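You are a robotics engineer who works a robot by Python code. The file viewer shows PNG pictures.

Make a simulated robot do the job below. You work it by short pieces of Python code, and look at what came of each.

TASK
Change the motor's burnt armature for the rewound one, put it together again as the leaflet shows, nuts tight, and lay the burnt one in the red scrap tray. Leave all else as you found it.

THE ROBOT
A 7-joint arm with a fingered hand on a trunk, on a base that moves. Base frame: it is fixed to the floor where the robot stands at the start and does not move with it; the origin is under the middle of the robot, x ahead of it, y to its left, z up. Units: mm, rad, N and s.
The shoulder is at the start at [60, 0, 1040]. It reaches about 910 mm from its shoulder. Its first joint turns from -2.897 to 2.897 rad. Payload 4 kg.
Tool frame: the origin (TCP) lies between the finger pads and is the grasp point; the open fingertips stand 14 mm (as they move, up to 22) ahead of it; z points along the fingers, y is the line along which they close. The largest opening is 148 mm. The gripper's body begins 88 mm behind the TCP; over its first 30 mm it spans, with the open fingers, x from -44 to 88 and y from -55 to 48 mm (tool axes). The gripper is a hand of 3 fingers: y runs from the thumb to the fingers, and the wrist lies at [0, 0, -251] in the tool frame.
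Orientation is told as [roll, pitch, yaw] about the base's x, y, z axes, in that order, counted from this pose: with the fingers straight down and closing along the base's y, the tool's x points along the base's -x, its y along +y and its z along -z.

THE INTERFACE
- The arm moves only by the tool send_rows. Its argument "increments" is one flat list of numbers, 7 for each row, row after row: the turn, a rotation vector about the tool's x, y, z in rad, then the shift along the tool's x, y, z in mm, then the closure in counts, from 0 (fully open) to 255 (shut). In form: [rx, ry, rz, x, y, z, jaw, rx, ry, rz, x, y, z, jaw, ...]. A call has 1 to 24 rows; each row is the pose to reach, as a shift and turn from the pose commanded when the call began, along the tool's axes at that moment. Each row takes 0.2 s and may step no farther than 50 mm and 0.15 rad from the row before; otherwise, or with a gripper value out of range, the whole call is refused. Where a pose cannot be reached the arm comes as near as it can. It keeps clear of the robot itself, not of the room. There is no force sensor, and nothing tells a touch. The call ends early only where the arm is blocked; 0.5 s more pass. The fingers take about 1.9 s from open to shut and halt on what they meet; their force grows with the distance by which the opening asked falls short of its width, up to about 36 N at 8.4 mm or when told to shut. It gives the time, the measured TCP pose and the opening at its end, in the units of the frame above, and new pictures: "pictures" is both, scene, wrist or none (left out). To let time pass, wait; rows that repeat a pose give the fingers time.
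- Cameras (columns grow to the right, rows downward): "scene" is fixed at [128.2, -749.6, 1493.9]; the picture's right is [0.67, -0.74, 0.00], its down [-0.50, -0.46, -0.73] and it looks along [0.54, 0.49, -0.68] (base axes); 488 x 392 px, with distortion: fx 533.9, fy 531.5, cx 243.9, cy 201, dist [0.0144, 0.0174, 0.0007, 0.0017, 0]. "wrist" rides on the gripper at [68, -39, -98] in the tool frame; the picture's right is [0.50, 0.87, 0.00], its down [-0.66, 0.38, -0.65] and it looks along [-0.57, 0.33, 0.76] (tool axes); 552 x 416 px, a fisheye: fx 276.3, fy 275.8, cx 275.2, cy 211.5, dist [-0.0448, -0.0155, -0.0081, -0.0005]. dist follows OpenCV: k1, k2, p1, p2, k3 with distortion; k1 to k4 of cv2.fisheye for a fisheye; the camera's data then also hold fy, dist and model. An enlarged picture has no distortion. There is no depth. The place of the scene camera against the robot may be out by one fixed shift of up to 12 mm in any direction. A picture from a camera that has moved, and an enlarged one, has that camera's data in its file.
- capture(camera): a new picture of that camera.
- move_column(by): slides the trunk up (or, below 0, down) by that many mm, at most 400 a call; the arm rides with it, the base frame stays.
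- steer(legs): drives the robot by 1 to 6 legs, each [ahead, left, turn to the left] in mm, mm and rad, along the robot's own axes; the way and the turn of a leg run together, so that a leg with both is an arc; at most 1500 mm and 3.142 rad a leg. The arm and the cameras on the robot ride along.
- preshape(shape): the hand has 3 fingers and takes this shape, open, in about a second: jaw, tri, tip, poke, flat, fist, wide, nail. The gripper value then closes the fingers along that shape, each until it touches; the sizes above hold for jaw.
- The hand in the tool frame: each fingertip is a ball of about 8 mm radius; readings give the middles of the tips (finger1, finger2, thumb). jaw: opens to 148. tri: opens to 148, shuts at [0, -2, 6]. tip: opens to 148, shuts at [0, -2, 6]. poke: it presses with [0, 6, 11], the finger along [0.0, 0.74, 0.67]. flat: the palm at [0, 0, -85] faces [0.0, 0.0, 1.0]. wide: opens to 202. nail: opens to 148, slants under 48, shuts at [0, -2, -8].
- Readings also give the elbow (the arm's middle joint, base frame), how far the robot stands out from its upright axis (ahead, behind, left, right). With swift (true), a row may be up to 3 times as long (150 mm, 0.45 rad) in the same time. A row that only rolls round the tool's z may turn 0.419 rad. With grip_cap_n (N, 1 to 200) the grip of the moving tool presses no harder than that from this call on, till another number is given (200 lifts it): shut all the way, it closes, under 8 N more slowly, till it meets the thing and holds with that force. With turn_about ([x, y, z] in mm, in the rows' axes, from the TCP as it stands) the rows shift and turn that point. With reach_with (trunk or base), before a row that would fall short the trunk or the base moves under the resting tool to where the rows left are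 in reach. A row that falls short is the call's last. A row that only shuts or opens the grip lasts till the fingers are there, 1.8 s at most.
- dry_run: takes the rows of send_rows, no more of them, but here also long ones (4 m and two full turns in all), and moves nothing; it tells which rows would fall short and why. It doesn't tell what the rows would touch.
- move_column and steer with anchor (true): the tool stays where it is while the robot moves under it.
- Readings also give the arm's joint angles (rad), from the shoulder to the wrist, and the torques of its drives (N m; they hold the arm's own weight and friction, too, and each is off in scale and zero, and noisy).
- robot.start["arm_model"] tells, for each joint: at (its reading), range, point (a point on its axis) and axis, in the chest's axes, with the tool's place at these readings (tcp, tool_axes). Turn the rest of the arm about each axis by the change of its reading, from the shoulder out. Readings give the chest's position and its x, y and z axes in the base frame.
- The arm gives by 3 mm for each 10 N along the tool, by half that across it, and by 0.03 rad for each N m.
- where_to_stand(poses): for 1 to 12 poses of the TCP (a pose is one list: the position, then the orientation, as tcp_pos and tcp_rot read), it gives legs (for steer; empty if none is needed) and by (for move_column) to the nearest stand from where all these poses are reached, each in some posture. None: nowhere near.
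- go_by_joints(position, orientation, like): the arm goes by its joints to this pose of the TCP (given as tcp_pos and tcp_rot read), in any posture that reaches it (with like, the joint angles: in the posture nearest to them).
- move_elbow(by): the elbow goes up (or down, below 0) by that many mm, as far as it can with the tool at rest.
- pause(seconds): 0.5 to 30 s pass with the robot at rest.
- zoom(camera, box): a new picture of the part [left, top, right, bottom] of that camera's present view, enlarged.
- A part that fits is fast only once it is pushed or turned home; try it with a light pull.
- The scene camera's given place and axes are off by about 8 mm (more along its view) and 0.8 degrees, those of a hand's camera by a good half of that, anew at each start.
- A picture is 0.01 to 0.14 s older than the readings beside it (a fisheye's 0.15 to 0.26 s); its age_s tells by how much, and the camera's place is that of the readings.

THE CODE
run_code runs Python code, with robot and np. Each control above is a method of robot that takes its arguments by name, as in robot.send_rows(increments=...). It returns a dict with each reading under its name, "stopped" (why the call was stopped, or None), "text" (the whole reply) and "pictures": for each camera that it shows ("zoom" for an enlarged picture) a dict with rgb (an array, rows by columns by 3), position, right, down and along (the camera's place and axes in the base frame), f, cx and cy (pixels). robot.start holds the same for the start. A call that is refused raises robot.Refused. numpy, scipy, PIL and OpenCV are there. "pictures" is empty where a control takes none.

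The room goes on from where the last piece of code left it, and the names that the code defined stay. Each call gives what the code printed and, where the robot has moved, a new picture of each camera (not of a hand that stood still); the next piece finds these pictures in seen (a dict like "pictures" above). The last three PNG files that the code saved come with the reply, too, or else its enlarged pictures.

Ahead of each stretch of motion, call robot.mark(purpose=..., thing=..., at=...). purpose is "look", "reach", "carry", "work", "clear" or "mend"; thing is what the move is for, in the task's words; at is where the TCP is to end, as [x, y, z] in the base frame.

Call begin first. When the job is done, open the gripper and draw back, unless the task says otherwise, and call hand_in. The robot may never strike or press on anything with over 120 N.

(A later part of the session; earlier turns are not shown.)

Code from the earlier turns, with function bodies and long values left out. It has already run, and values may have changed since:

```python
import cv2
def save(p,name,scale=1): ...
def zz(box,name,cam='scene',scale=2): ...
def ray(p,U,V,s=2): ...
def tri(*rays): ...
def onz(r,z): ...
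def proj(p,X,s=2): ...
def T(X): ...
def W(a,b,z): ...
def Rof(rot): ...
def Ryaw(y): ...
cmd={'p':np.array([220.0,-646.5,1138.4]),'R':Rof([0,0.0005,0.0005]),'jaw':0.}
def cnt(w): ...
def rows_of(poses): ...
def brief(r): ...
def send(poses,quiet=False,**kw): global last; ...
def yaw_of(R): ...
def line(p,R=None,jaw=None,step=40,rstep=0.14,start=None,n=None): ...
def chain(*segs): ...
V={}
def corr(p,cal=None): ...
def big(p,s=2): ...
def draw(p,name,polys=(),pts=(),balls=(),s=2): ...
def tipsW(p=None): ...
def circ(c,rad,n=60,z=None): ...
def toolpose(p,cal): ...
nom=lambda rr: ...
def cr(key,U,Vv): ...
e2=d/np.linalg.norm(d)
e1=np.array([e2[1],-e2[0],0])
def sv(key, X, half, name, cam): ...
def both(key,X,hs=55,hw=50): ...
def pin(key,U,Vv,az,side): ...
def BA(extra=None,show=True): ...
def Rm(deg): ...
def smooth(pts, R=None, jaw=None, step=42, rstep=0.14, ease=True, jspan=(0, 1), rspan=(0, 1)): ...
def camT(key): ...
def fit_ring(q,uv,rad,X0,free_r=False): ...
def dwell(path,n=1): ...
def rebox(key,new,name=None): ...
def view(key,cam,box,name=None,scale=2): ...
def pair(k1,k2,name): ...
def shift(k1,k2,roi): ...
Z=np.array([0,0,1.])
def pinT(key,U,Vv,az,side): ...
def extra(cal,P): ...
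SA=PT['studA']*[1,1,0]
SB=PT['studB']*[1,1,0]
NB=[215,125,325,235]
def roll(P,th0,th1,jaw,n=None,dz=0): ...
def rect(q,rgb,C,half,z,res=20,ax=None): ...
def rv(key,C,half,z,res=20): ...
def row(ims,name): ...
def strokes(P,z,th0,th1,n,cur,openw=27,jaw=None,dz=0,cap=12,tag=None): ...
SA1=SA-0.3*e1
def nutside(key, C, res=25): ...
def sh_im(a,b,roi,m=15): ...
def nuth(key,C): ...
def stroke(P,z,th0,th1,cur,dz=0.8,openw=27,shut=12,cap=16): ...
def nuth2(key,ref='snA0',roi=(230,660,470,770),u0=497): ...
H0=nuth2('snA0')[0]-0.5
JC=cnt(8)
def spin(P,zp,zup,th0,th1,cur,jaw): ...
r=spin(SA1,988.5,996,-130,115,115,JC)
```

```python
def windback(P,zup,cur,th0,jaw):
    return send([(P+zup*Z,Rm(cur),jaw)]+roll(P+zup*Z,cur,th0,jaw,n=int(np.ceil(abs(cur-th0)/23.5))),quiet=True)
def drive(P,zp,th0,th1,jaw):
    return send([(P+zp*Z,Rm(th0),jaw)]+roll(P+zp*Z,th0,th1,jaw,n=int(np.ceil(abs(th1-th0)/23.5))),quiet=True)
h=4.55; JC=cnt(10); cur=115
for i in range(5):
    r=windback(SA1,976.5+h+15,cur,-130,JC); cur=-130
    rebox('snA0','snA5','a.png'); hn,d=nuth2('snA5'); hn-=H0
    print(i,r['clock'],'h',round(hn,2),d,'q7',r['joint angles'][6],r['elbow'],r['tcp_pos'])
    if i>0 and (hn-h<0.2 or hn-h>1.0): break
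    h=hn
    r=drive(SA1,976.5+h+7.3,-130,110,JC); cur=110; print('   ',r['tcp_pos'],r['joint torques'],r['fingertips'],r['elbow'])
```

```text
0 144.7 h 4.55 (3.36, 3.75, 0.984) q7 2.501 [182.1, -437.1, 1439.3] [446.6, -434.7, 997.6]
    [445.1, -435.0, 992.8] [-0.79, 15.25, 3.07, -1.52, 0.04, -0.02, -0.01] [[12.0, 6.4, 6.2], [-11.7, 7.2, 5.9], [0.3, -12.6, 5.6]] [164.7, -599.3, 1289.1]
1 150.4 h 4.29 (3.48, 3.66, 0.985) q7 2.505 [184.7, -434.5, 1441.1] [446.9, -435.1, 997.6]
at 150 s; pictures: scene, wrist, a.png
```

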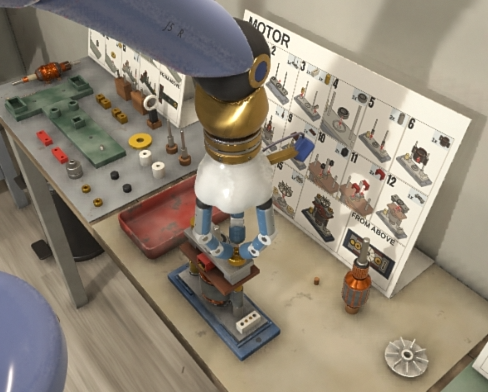

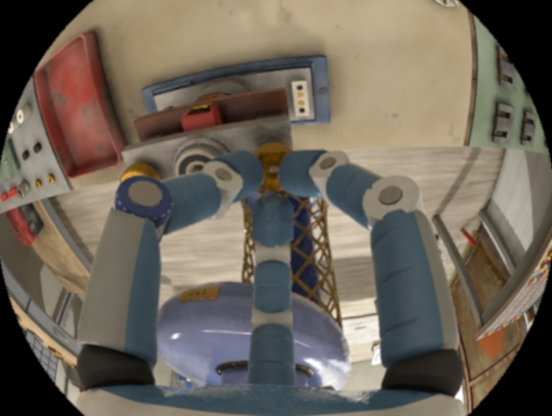

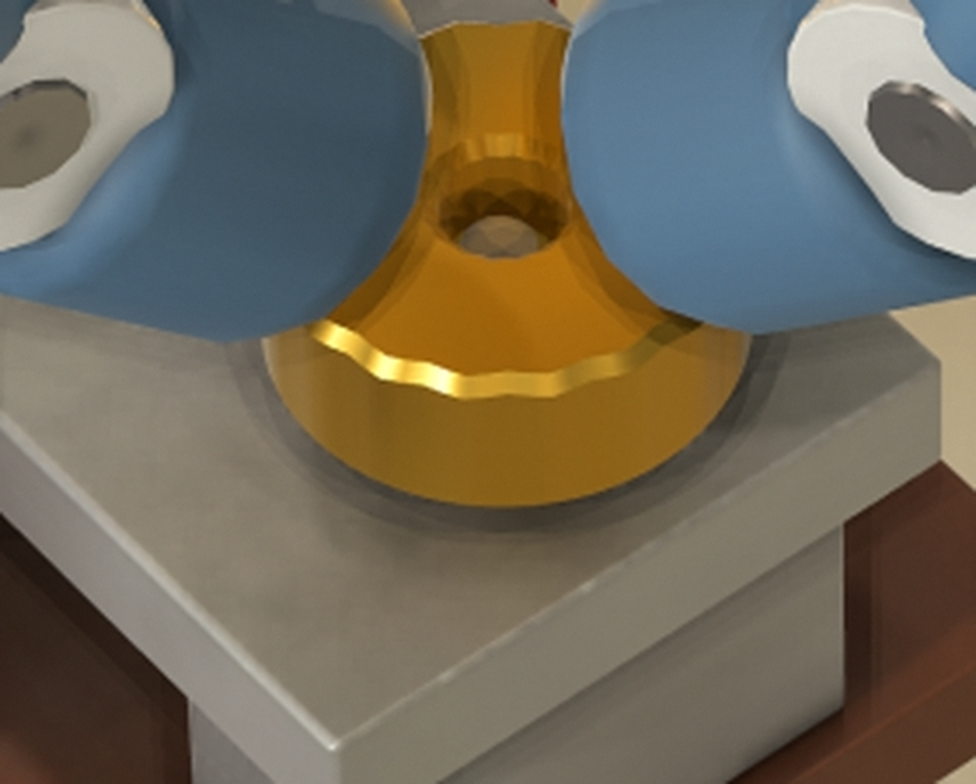

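```python
SA2=SA+0.2*e1
robot.mark(purpose='reach',thing='right nut',at=list(SA2+977.5*Z))
path=[(SA2+996*Z,Rm(-138),cnt(32)),(SA2+995*Z,Rm(-140),cnt(32)),(SA2+985*Z,Rm(-140),cnt(32)),(SA2+977.5*Z,Rm(-140),cnt(32)),(SA2+977.5*Z,Rm(-140),255)]
r=send(path,grip_cap_n=10); view('wn7','wrist',NB)
robot.mark(purpose='carry',thing='right nut',at=list(SA2+1000*Z))
r=send(dwell(chain(dict(p=SA2+984*Z,n=2),dict(p=SA2+1000*Z,n=2))))
view('wn8','wrist',NB); pair('wn7','wn8','b.png'); sv('s28',SA+980*Z,35,'a.png','scene')
```

```text
t 152.6 stop None tcp [447.0, -435.8, 979.1] rot [-0.001, 0.003, 2.099] w 19.6 
 tips [[15.2, 8.4, 5.0], [-15.8, 9.1, 5.6], [-0.8, -17.5, 6.2]] 
 q [-2.103, -0.442, -2.313, 2.094, -0.463, 0.789, 2.691] tau [-0.12, 14.52, 0.89, -3.86, -0.35, -0.33, 0.1] elbow [193.3, -440.2, 1435.8] 
 cmd [ 445.7 -434.3  977.5] err [ 1.3 -1.5  1.6]
t 154.0 stop None tcp [447.0, -434.7, 999.7] rot [-0.001, 0.003, 2.099] w 19.2 
 tips [[15.8, 9.1, 5.3], [-15.8, 9.1, 5.6], [-0.8, -17.5, 6.2]] 
 q [-2.065, -0.396, -2.267, 2.077, -0.41, 0.841, 2.653] tau [-0.15, 12.91, 1.6, -3.6, -0.08, 0.0, 0.06] elbow [181.6, -428.5, 1441.0] 
 cmd [ 445.7 -434.3 1000. ] err [ 1.3 -0.4 -0.3]
at 154 s; pictures: scene, wrist, b.png, a.png
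```

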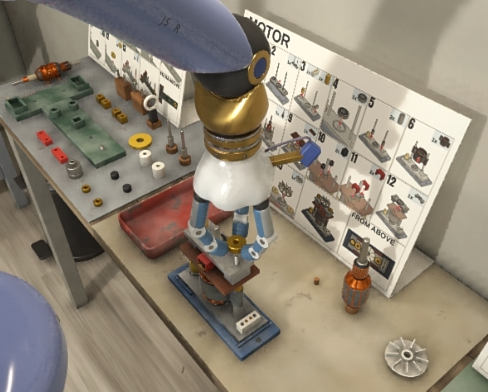

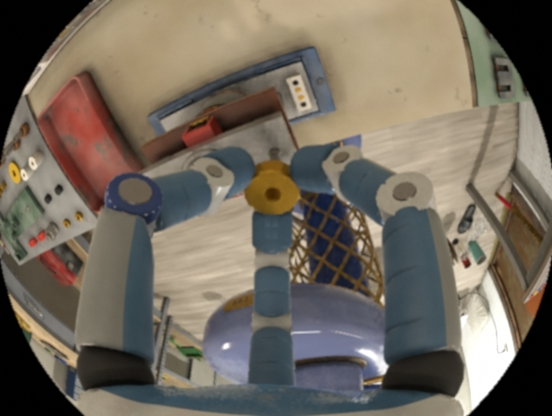

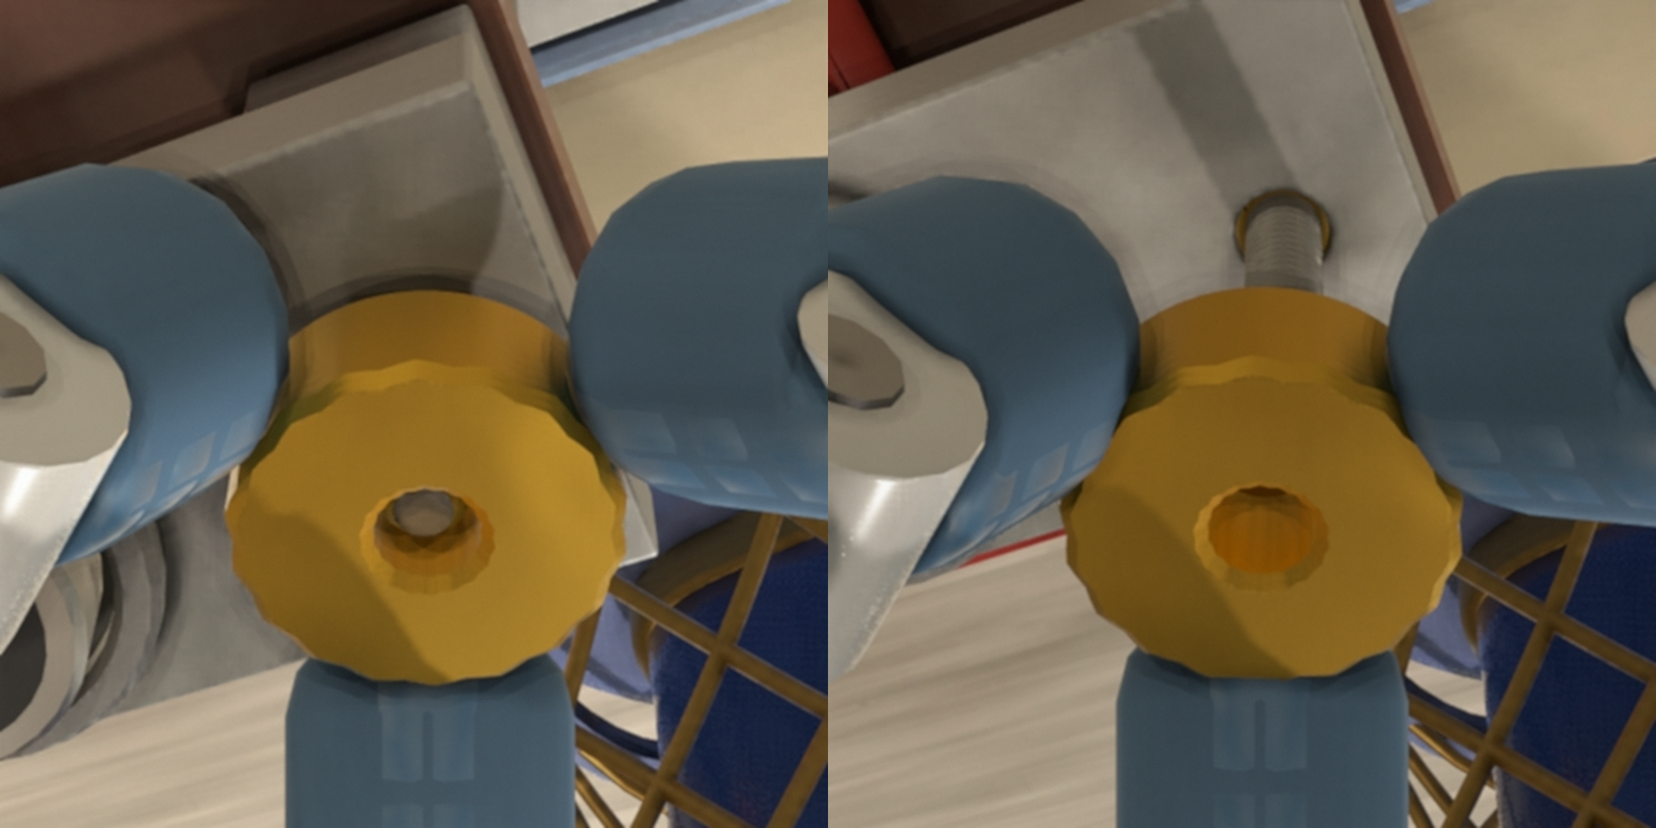

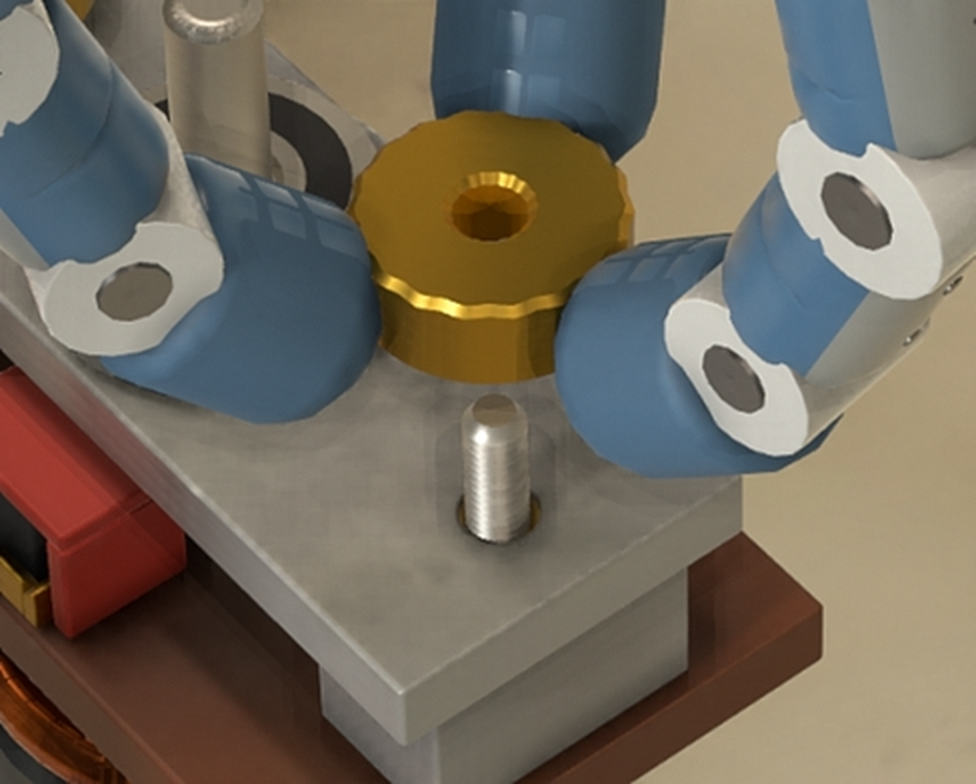

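```python
NAP=W(92,-22,0)
robot.mark(purpose='carry',thing='right nut',at=list(NAP+843*Z))
path=smooth([SA2+1014*Z,NAP+1005*Z,NAP+843.5*Z],Rm(-60),rspan=(0.1,0.7))
r=send(dwell(path))
view('wn9','wrist',NB,'b.png'); sv('s29',NAP+840*Z,40,'a.png','scene')
```

```text
t 157.8 stop None tcp [540.4, -430.9, 845.1] rot [0.001, -0.002, -2.791] w 19.3 
 tips [[15.8, 9.1, 5.3], [-15.8, 9.1, 5.6], [-0.8, -17.5, 6.2]] 
 q [-2.253, -1.04, -2.265, 1.772, -1.042, 0.876, 1.714] tau [0.12, 22.56, 3.58, -2.36, -0.12, -0.07, 0.1] elbow [297.3, -523.8, 1289.2] 
 cmd [ 539.6 -431.5  843.5] err [0.8 0.6 1.6]
at 158 s; pictures: scene, wrist, b.png, a.png
```

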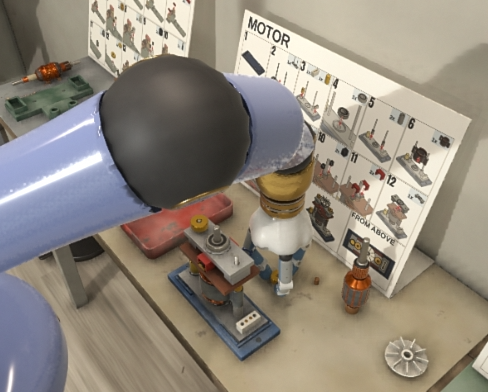

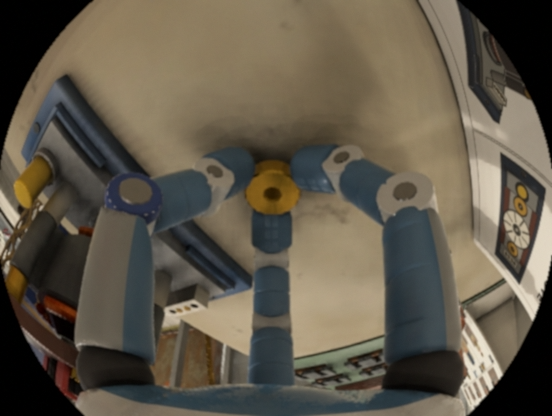

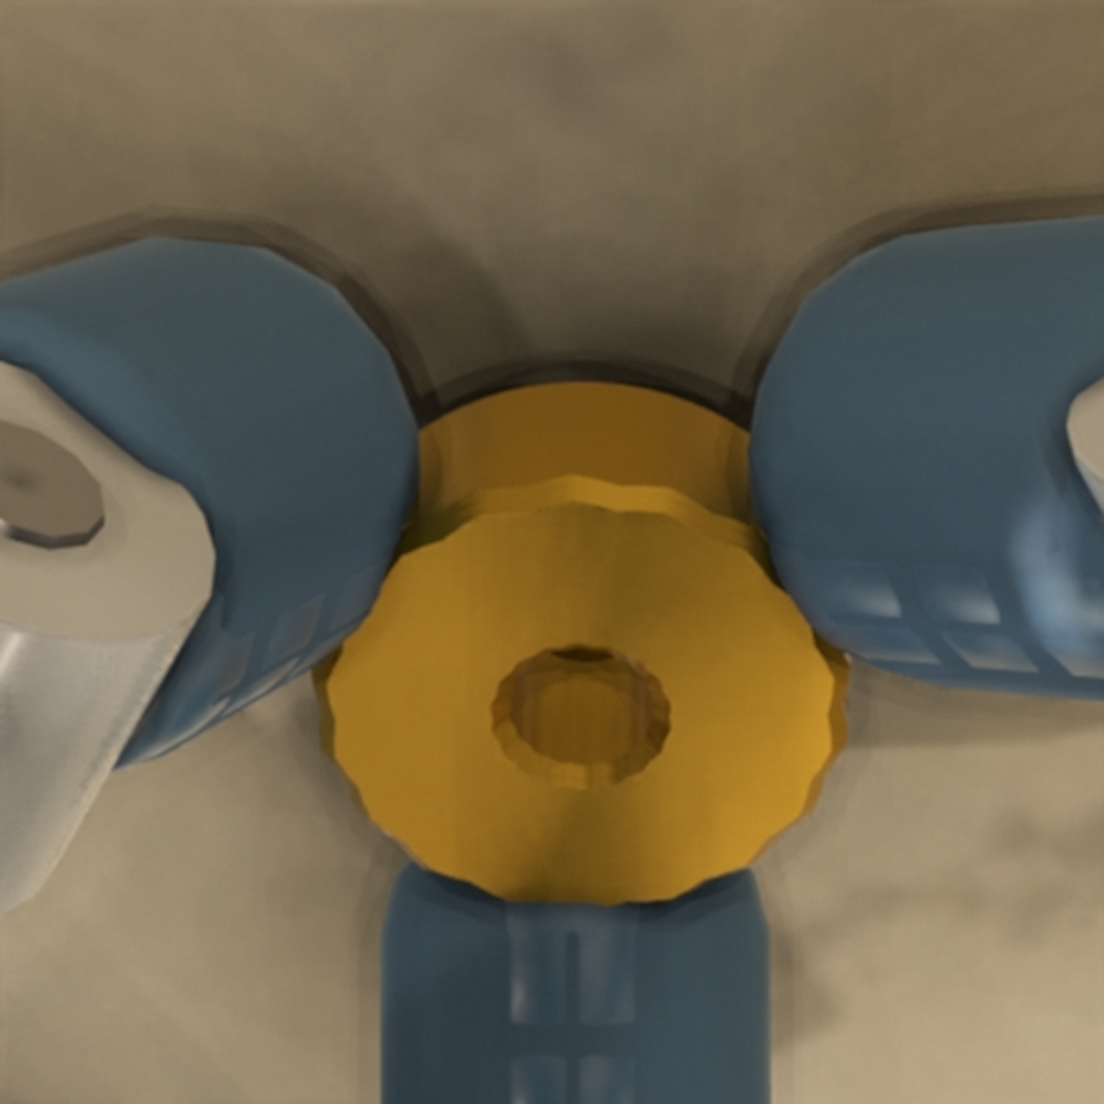

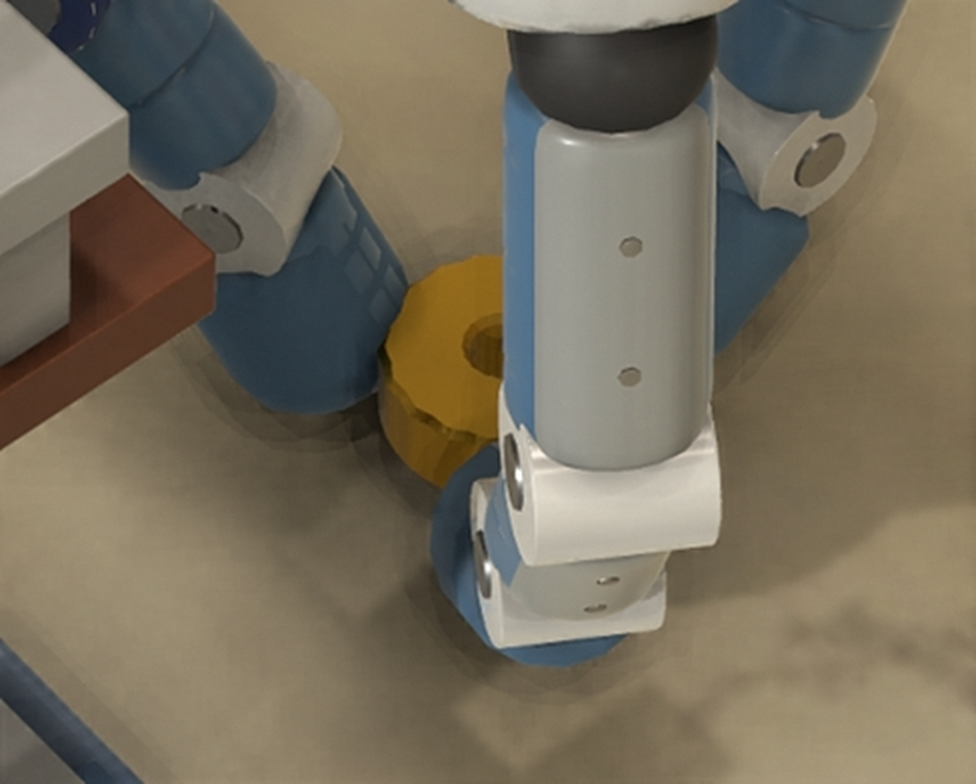

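```python
r=send(dwell([(NAP+841.5*Z,Rm(-60),255)]))
robot.mark(purpose='clear',thing='right nut',at=list(NAP+870*Z))
r=send([(NAP+841.5*Z,Rm(-60),cnt(32))])
view('wn10','wrist',NB,'b.png'); rebox('s29','s30','a.png')
```

```text
t 158.3 stop None tcp [540.8, -431.5, 842.1] rot [0.001, -0.002, -2.793] w 19.3 
 tips [[15.8, 9.1, 5.3], [-15.8, 9.1, 5.6], [-0.8, -17.5, 6.2]] 
 q [-2.238, -1.063, -2.243, 1.77, -1.077, 0.894, 1.733] tau [-0.42, 21.85, 4.33, -2.16, -0.1, -0.08, 0.06] elbow [296.5, -532.6, 1284.1] 
 cmd [ 539.6 -431.5  841.5] err [1.2 0.  0.6]
t 159.4 stop None tcp [540.9, -431.2, 842.2] rot [0.001, 0.0, -2.793] w 31.1 
 tips [[21.1, 12.2, 5.5], [-20.7, 11.6, 6.6], [-0.3, -23.8, 5.6]] 
 q [-2.238, -1.063, -2.243, 1.772, -1.077, 0.892, 1.733] tau [-0.25, 21.91, 3.76, -1.98, -0.07, 0.05, 0.03] elbow [296.5, -532.6, 1284.1] 
 cmd [ 539.6 -431.5  841.5] err [1.3 0.3 0.7]
at 159 s; pictures: scene, wrist, b.png, a.png
```

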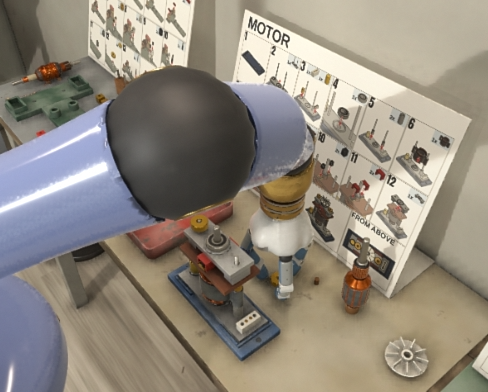

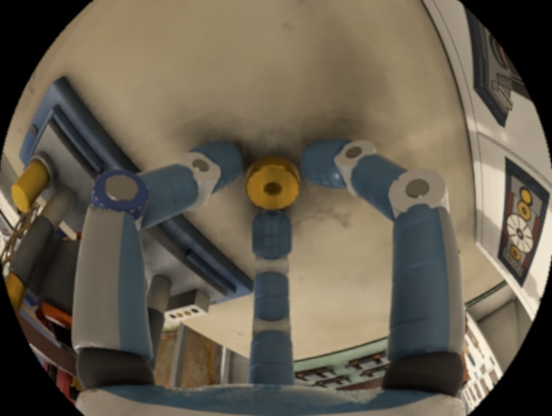

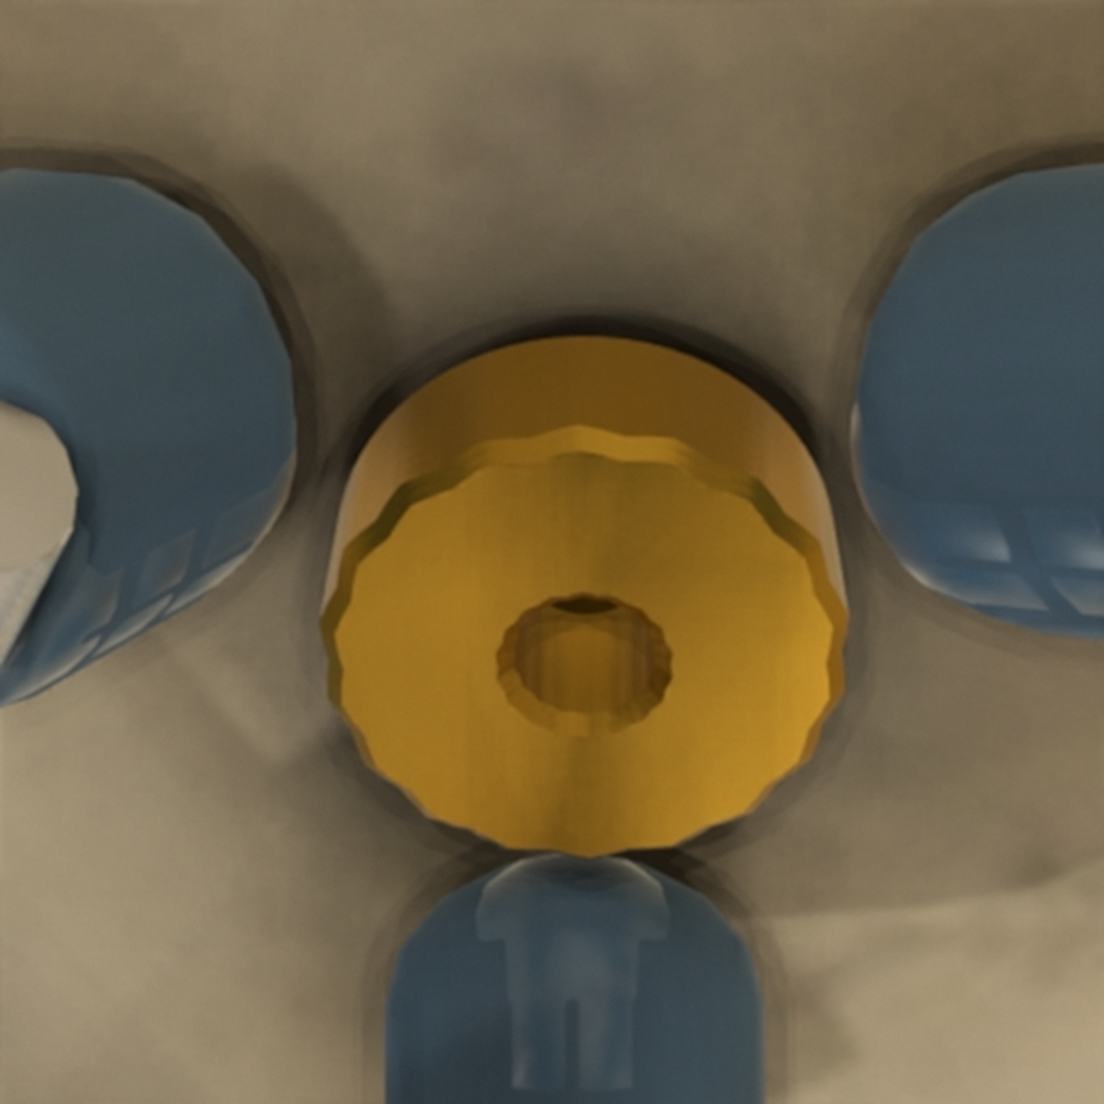

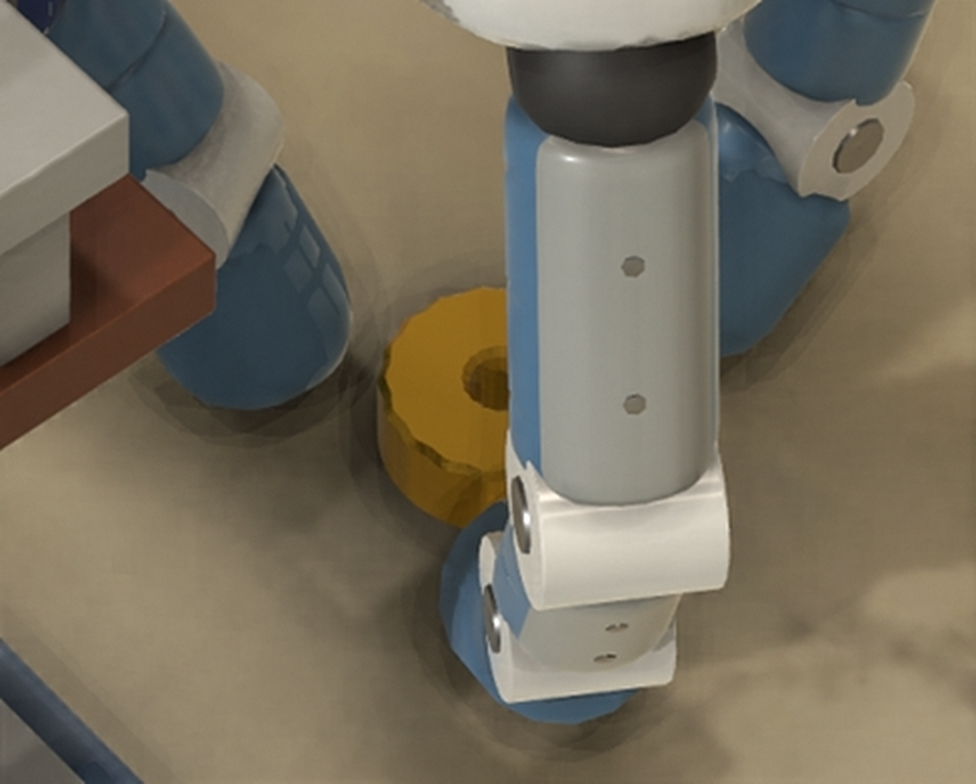

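```python
# the motor moved a little in its holder: check the left stud from the scene camera first
sv('snB0',SB+970*Z,20,'a.png','scene')
robot.mark(purpose='reach',thing='left nut',at=list(SB+976.3*Z))
path=smooth([NAP+1012*Z,SB+1015*Z,SB+986*Z],Rm(-112),cnt(32),rspan=(0.2,0.8))
r=send(dwell(path))
view('wn11','wrist',NB,'b.png')
```

```text
t 162.0 stop None tcp [460.6, -353.2, 986.8] rot [-0.003, -0.004, 2.584] w 31.5 
 tips [[21.1, 12.2, 5.5], [-21.4, 12.5, 5.9], [-0.3, -23.8, 5.6]] 
 q [-2.135, -0.518, -2.068, 2.103, -0.602, 0.869, 2.552] tau [0.36, 14.13, 2.26, -3.42, -0.01, -0.02, -0.01] elbow [208.1, -445.7, 1424.7] 
 cmd [ 459.2 -353.7  986. ] err [1.4 0.5 0.8]
at 162 s; pictures: scene, wrist, a.png, b.png
```

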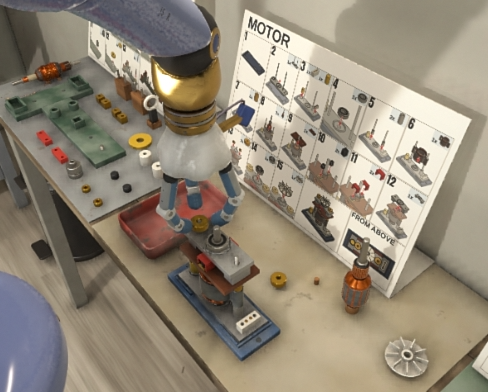

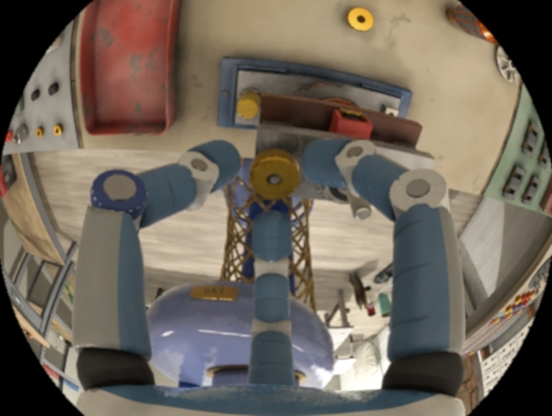

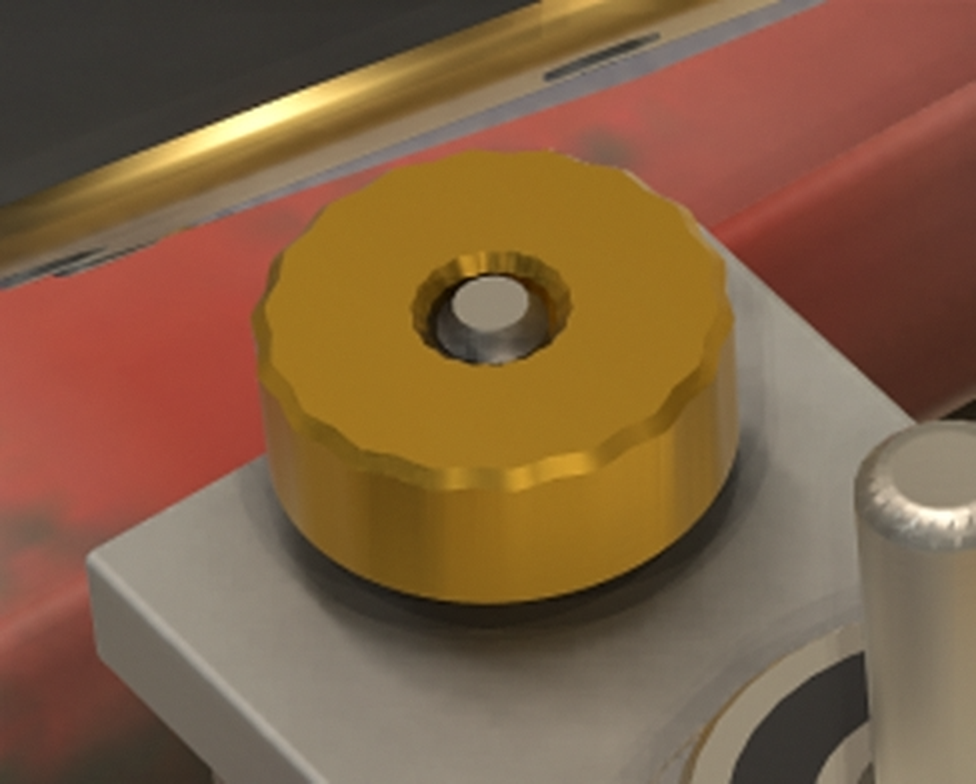

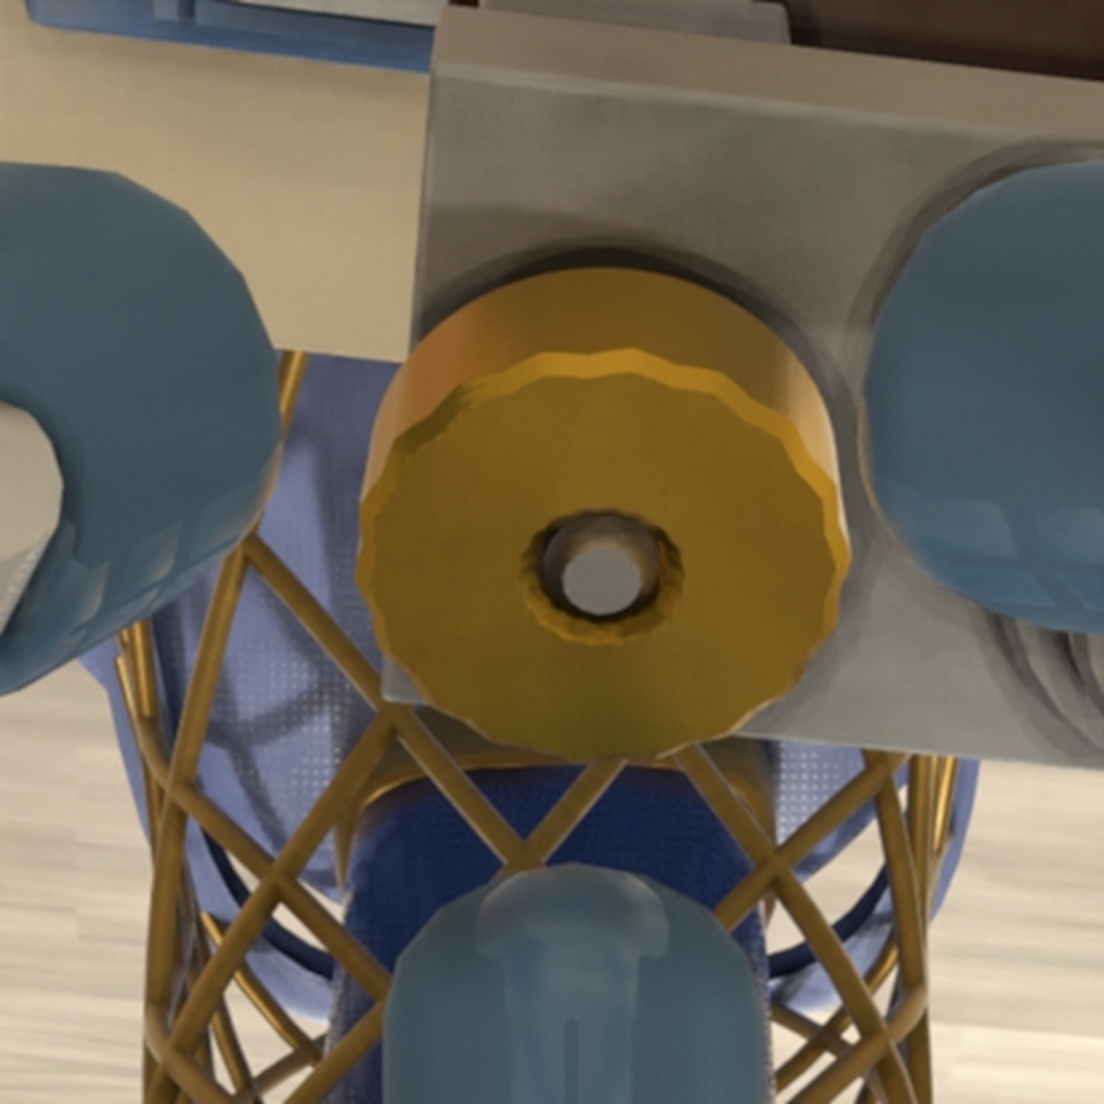

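```python
def tl(key,U,Vv,zt): return onz(ray(camT(key),U,Vv),zt)
print('held nut',tl('wn9',581,718,-2.3),'fan held',tl('w8r',550,640,2.3))
print('stud B',tl('wn11',602,581,986.5-976.8),'scene',T(onz(cr('snB0',490,303),976.8)),'SB',T(SB))
print('stud A now',T(onz(cr('s28',493,409),976.5)),'SA',T(SA))
```

```text
held nut [ 0.3  1.2 -2.3] fan held [-0.2 -0.4  2.3]
stud B [0.3 2.3 9.7] scene [ -0.4  40.8 976.8] SB [-0.5 41.   0. ]
stud A now [  0.3 -40.9 976.5] SA [ -0.3 -40.7   0. ]
at 162 s; pictures: none, as the robot has not moved
```

```python
SB1=SB-0.6*e1-0.7*e2
r=send([(SB1+980*Z,Rm(-113),cnt(31)),(SB1+976.5*Z,Rm(-113),cnt(31)),(SB1+976.5*Z,Rm(-113),cnt(10))],grip_cap_n=20)
view('wn12','wrist',NB)
robot.mark(purpose='work',thing='left nut',at=list(SB1+976.5*Z))
r=send(dwell(roll(SB1+976.5*Z,-113,-66,cnt(10),n=3)))
view('wn13','wrist',NB); pair('wn12','wn13','b.png'); rebox('snB0','snB1','a.png')
```

```text
t 163.8 stop None tcp [458.4, -355.8, 977.3] rot [-0.005, -0.002, 2.571] w 21.4 
 tips [[13.4, 8.5, 4.8], [-16.1, 9.2, 5.7], [0.2, -17.6, 5.2]] 
 q [-2.149, -0.532, -2.093, 2.114, -0.621, 0.846, 2.576] tau [-0.08, 13.66, 2.39, -3.76, -0.17, -0.2, 0.03] elbow [214.9, -447.2, 1420.3] 
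 cmd [ 458.5 -354.3  976.5] err [-0.1 -1.5  0.8]
t 165.1 stop None tcp [459.4, -353.9, 978.2] rot [0.0, 0.001, -2.896] w 21.4 
 tips [[13.4, 8.5, 4.8], [-16.2, 8.3, 6.1], [0.2, -17.6, 5.2]] 
 q [-2.044, -0.656, -1.92, 2.119, -0.792, 0.935, 1.908] tau [0.68, 14.7, 1.96, -3.0, -0.32, 0.46, 0.07] elbow [212.4, -485.7, 1398.5] 
 cmd [ 458.5 -354.3  976.5] err [0.9 0.4 1.7]
at 165 s; pictures: scene, wrist, b.png, a.png
```

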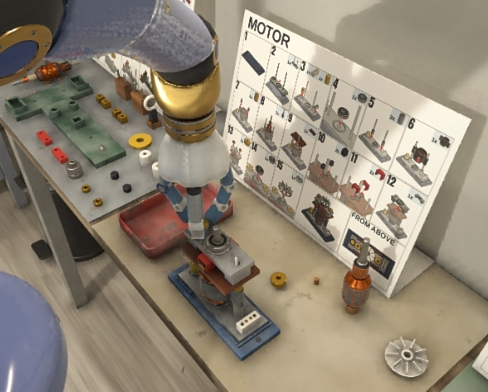

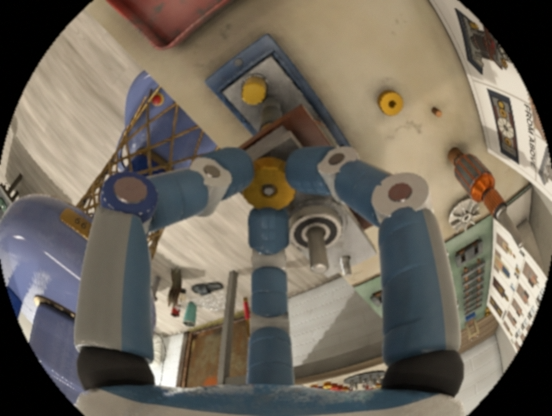

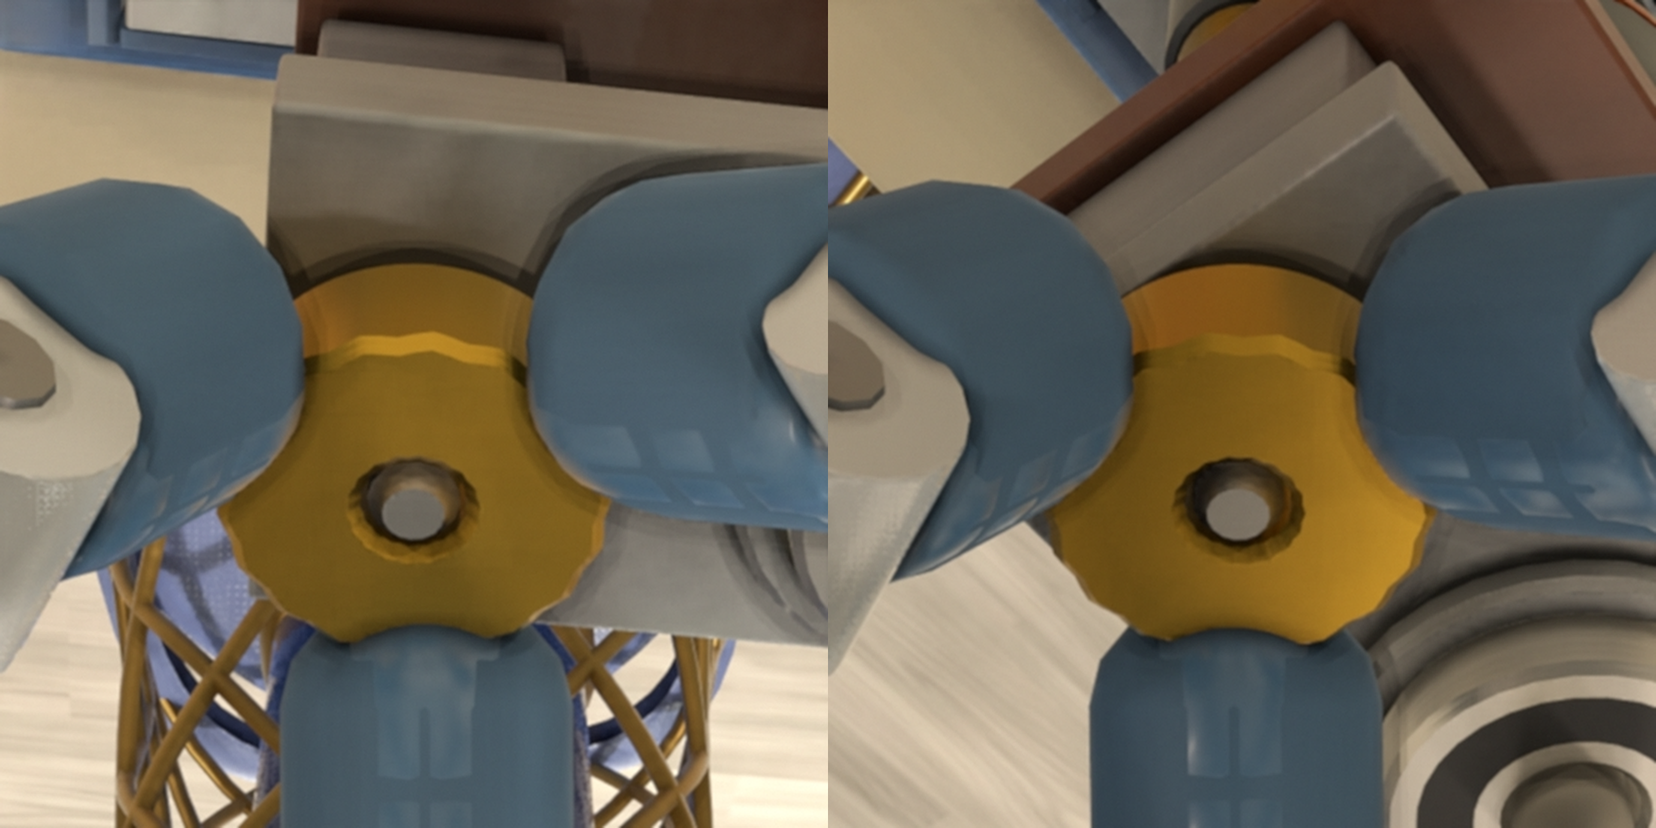

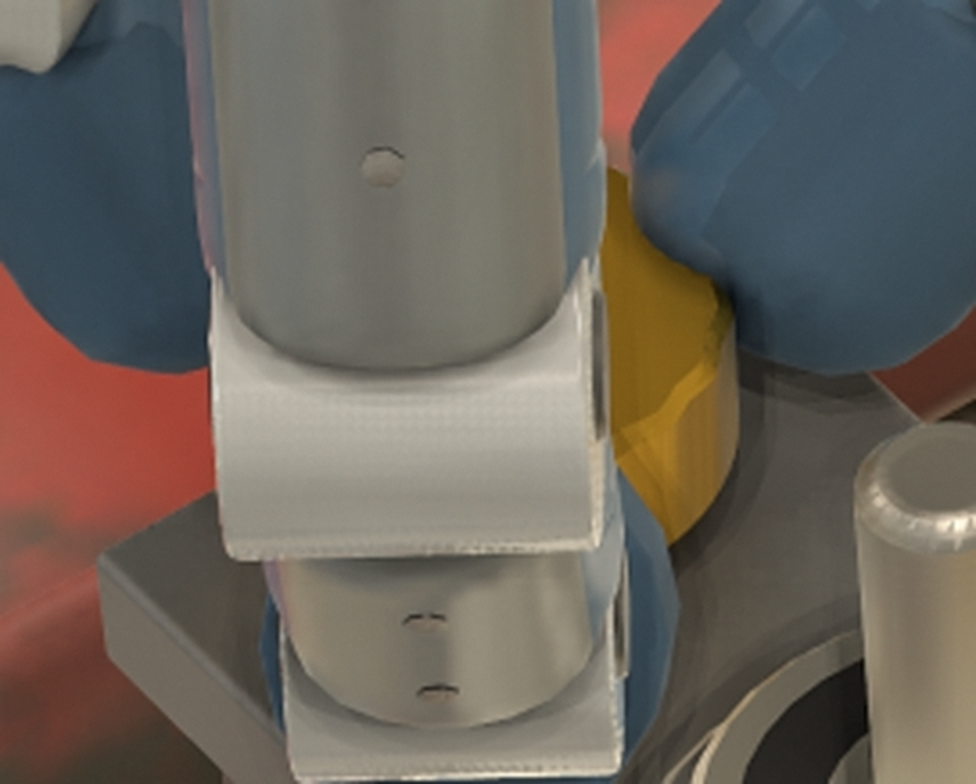

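```python
JC=cnt(8)
path=[(cmd['p'],Rm(-66),cnt(28)),(SB1+985*Z,Rm(-72),cnt(28)),(SB1+995*Z,Rm(-80),cnt(28)),(SB1+995*Z,Rm(-98),JC),(SB1+995*Z,Rm(-116),JC),(SB1+995*Z,Rm(-130),JC),(SB1+995*Z,Rm(-130),JC)]
r=send(path,grip_cap_n=200)
rebox('snB0','snB2','a.png')
def nutB(key):
    dx,dy,c=shift('snB0',key,(70,530,260,700))
    im=np.array(big(V[key])); hsv=cv2.cvtColor(im,cv2.COLOR_RGB2HSV).astype(float)
    u=int(495+dx); s=(hsv[400:700,u-25:u+25,1]).mean(1); thr=(s[-15:].mean()+s.max())/2
    k=np.where(s>thr)[0].max(); v=400+k+(s[k]-thr)/(s[k]-s[k+1])
    q=corr(V[key]); sc=np.linalg.norm(np.diff(proj(q,np.array([SB+966*Z,SB+967*Z])),axis=0))
    return -v/sc,(dx,dy,c)
HB0=nutB('snB0')[0]; print(nutB('snB2')[0]-HB0,nutB('snB2')[1])
r=drive(SB1,976.8+0.1+7.8,-130,110,JC); brief(r)
r=windback(SB1,993,110,-130,JC); brief(r)
rebox('snB0','snB3','b.png'); print(nutB('snB3')[0]-HB0,nutB('snB3')[1])
```

```text
t 167.1 stop None tcp [460.0, -354.0, 995.7] rot [0.002, 0.002, 2.269] w 7.5 
 tips [[11.0, 6.7, 5.8], [-9.6, 6.0, 6.5], [0.4, -11.7, 6.1]] 
 q [-2.166, -0.456, -2.124, 2.1, -0.518, 0.859, 2.794] tau [-0.59, 13.69, 1.86, -3.68, -0.14, 0.08, -0.01] elbow [203.4, -430.0, 1435.4] 
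 cmd [ 458.5 -354.3  995. ] err [1.5 0.3 0.7]
0.2095388870720214 (-19.0, 50.0, 0.795)
t 170.0 stop None tcp [458.8, -353.7, 988.5] rot [0.006, -0.003, 0.175] w 8.3 
 tips [[10.8, 5.1, 5.6], [-10.2, 7.2, 6.3], [0.4, -11.7, 6.1]] 
 q [-1.937, -1.173, -1.503, 2.11, -1.192, 1.419, -0.852] tau [-0.33, 16.15, 3.55, -1.37, -0.28, -0.03, 0.09] elbow [229.9, -585.0, 1271.4] 
 cmd [ 458.5 -354.3  984.7] err [0.3 0.6 3.8]
t 172.9 stop None tcp [459.0, -356.1, 995.2] rot [0.003, -0.001, 2.271] w 7.2 
 tips [[10.3, 5.7, 6.1], [-11.2, 6.6, 6.1], [0.4, -11.7, 6.1]] 
 q [-2.183, -0.454, -2.147, 2.098, -0.511, 0.853, 2.784] tau [0.45, 12.86, 2.24, -3.64, -0.13, 0.07, 0.02] elbow [207.8, -425.8, 1433.0] 
 cmd [ 458.5 -354.3  993. ] err [ 0.5 -1.8  2.2]
0.7011459123606514 (-3.3, 50.0, 0.811)
at 173 s; pictures: scene, wrist, a.png, b.png
```

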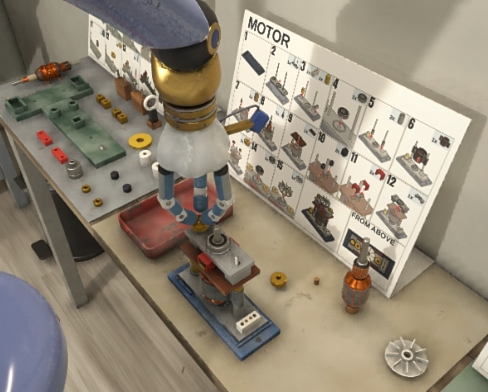

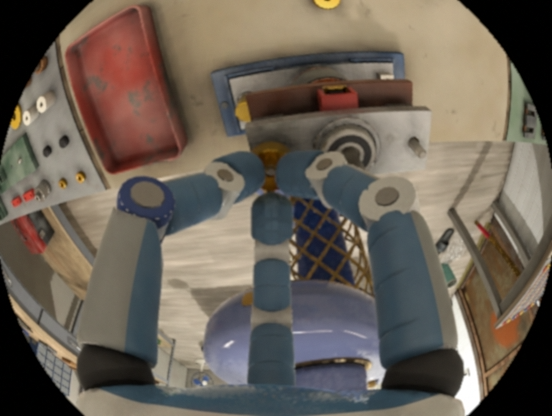

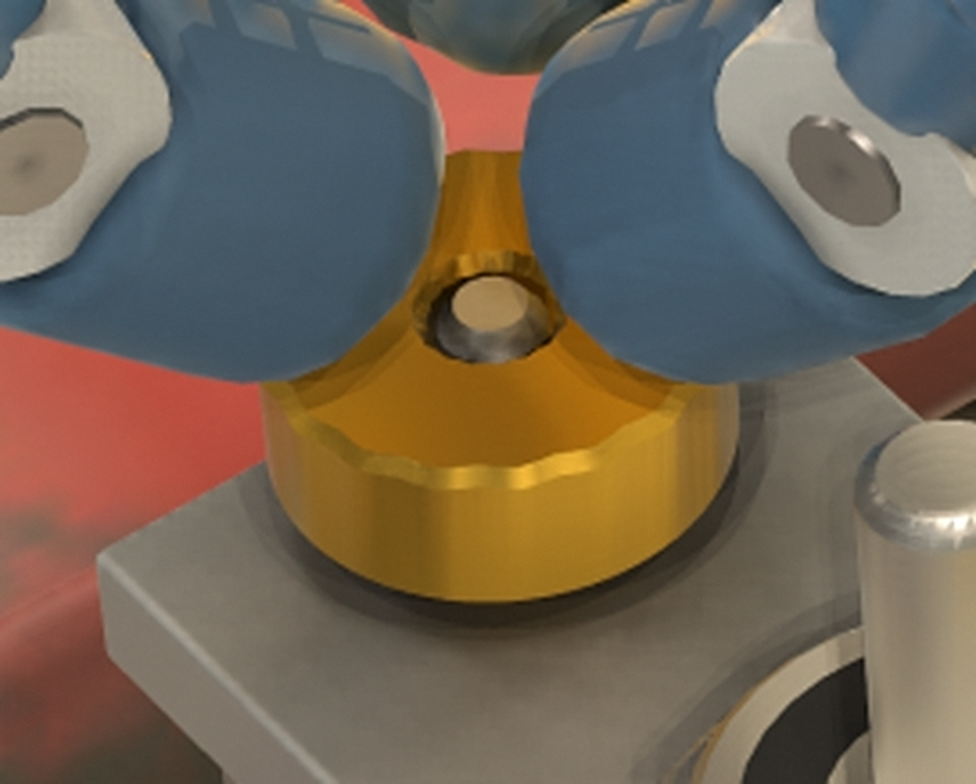

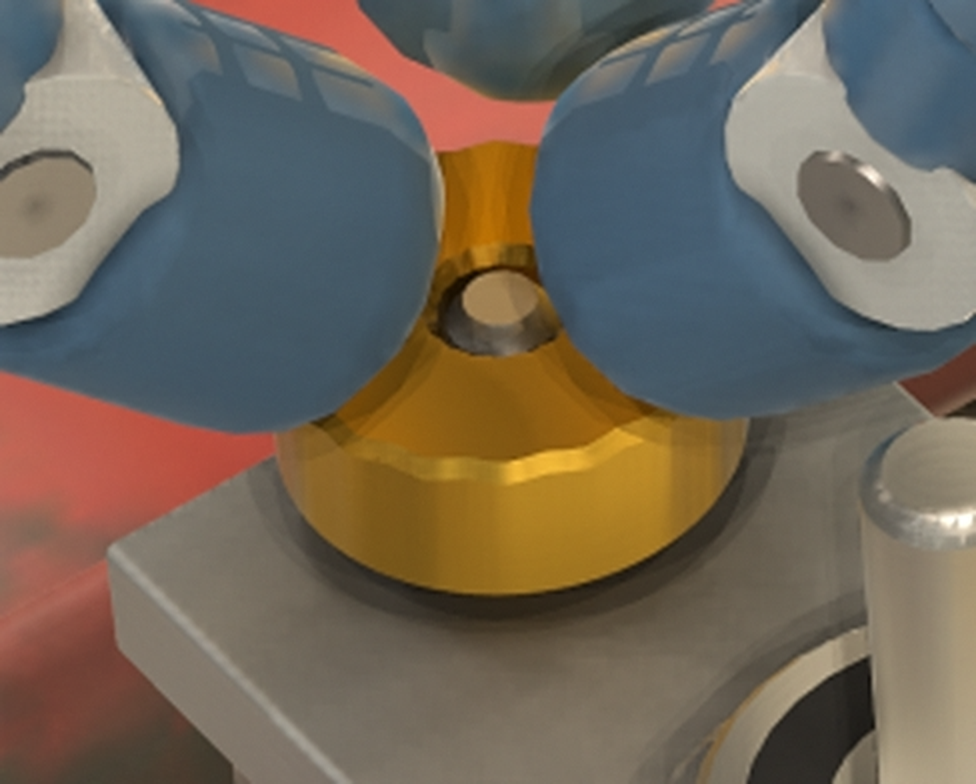

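```python
def nutB(key):
    # nut's lower edge against the bridge's near corner
    im=np.array(big(V[key])); hsv=cv2.cvtColor(im,cv2.COLOR_RGB2HSV).astype(float)
    dx,dy,c=shift('snB2',key,(80,530,200,680))
    u=int(495+dx); s=(hsv[400:700,u-25:u+25,1]).mean(1); thr=(s[-15:].mean()+s.max())/2
    k=np.where(s>thr)[0].max(); v=400+k+(s[k]-thr)/(s[k]-s[k+1])
    q=corr(V[key]); sc=np.linalg.norm(np.diff(proj(q,np.array([SB+966*Z,SB+967*Z])),axis=0))
    return -(v-dy)/sc,(dx,dy,c)
HB0=nutB('snB2')[0]-0.12; print(nutB('snB3')[0]-HB0,nutB('snB3')[1])
SB1=SB-0.3*e1-0.7*e2
JC=cnt(11.5)
send([(SB1+993*Z,Rm(-130),JC)],quiet=True)
r=drive(SB1,983.3,-130,110,JC); brief(r)
r=windback(SB1,993,110,-130,JC); brief(r)
rebox('snB0','snB4','b.png'); print(nutB('snB4')[0]-HB0,nutB('snB4')[1])
```

```text
0.12344505455755694 (10.62, -6.77, 0.983)
t 176.4 stop None tcp [457.9, -353.7, 987.1] rot [0.005, -0.001, 0.177] w 10.0 
 tips [[12.3, 8.1, 6.2], [-11.8, 7.2, 6.9], [-0.5, -13.9, 6.1]] 
 q [-1.939, -1.161, -1.513, 2.105, -1.183, 1.407, -0.862] tau [0.95, 15.93, 2.77, -1.64, -0.58, 0.69, 0.0] elbow [229.1, -586.1, 1274.7] 
 cmd [ 458.8 -354.4  983.3] err [-0.9  0.7  3.8]
t 179.4 stop None tcp [457.7, -353.9, 995.1] rot [0.0, 0.003, 2.266] w 10.1 
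 tips [[11.9, 6.0, 6.3], [-11.8, 7.2, 6.9], [0.1, -12.6, 5.9]] 
 q [-2.194, -0.443, -2.159, 2.101, -0.501, 0.846, 2.782] tau [-0.1, 12.56, 1.57, -3.26, -0.14, 0.09, -0.01] elbow [203.1, -422.7, 1436.7] 
 cmd [ 458.8 -354.4  993. ] err [-1.1  0.5  2.1]
0.4655649748118691 (12.48, -7.92, 0.977)
at 179 s; pictures: scene, wrist, b.png
```

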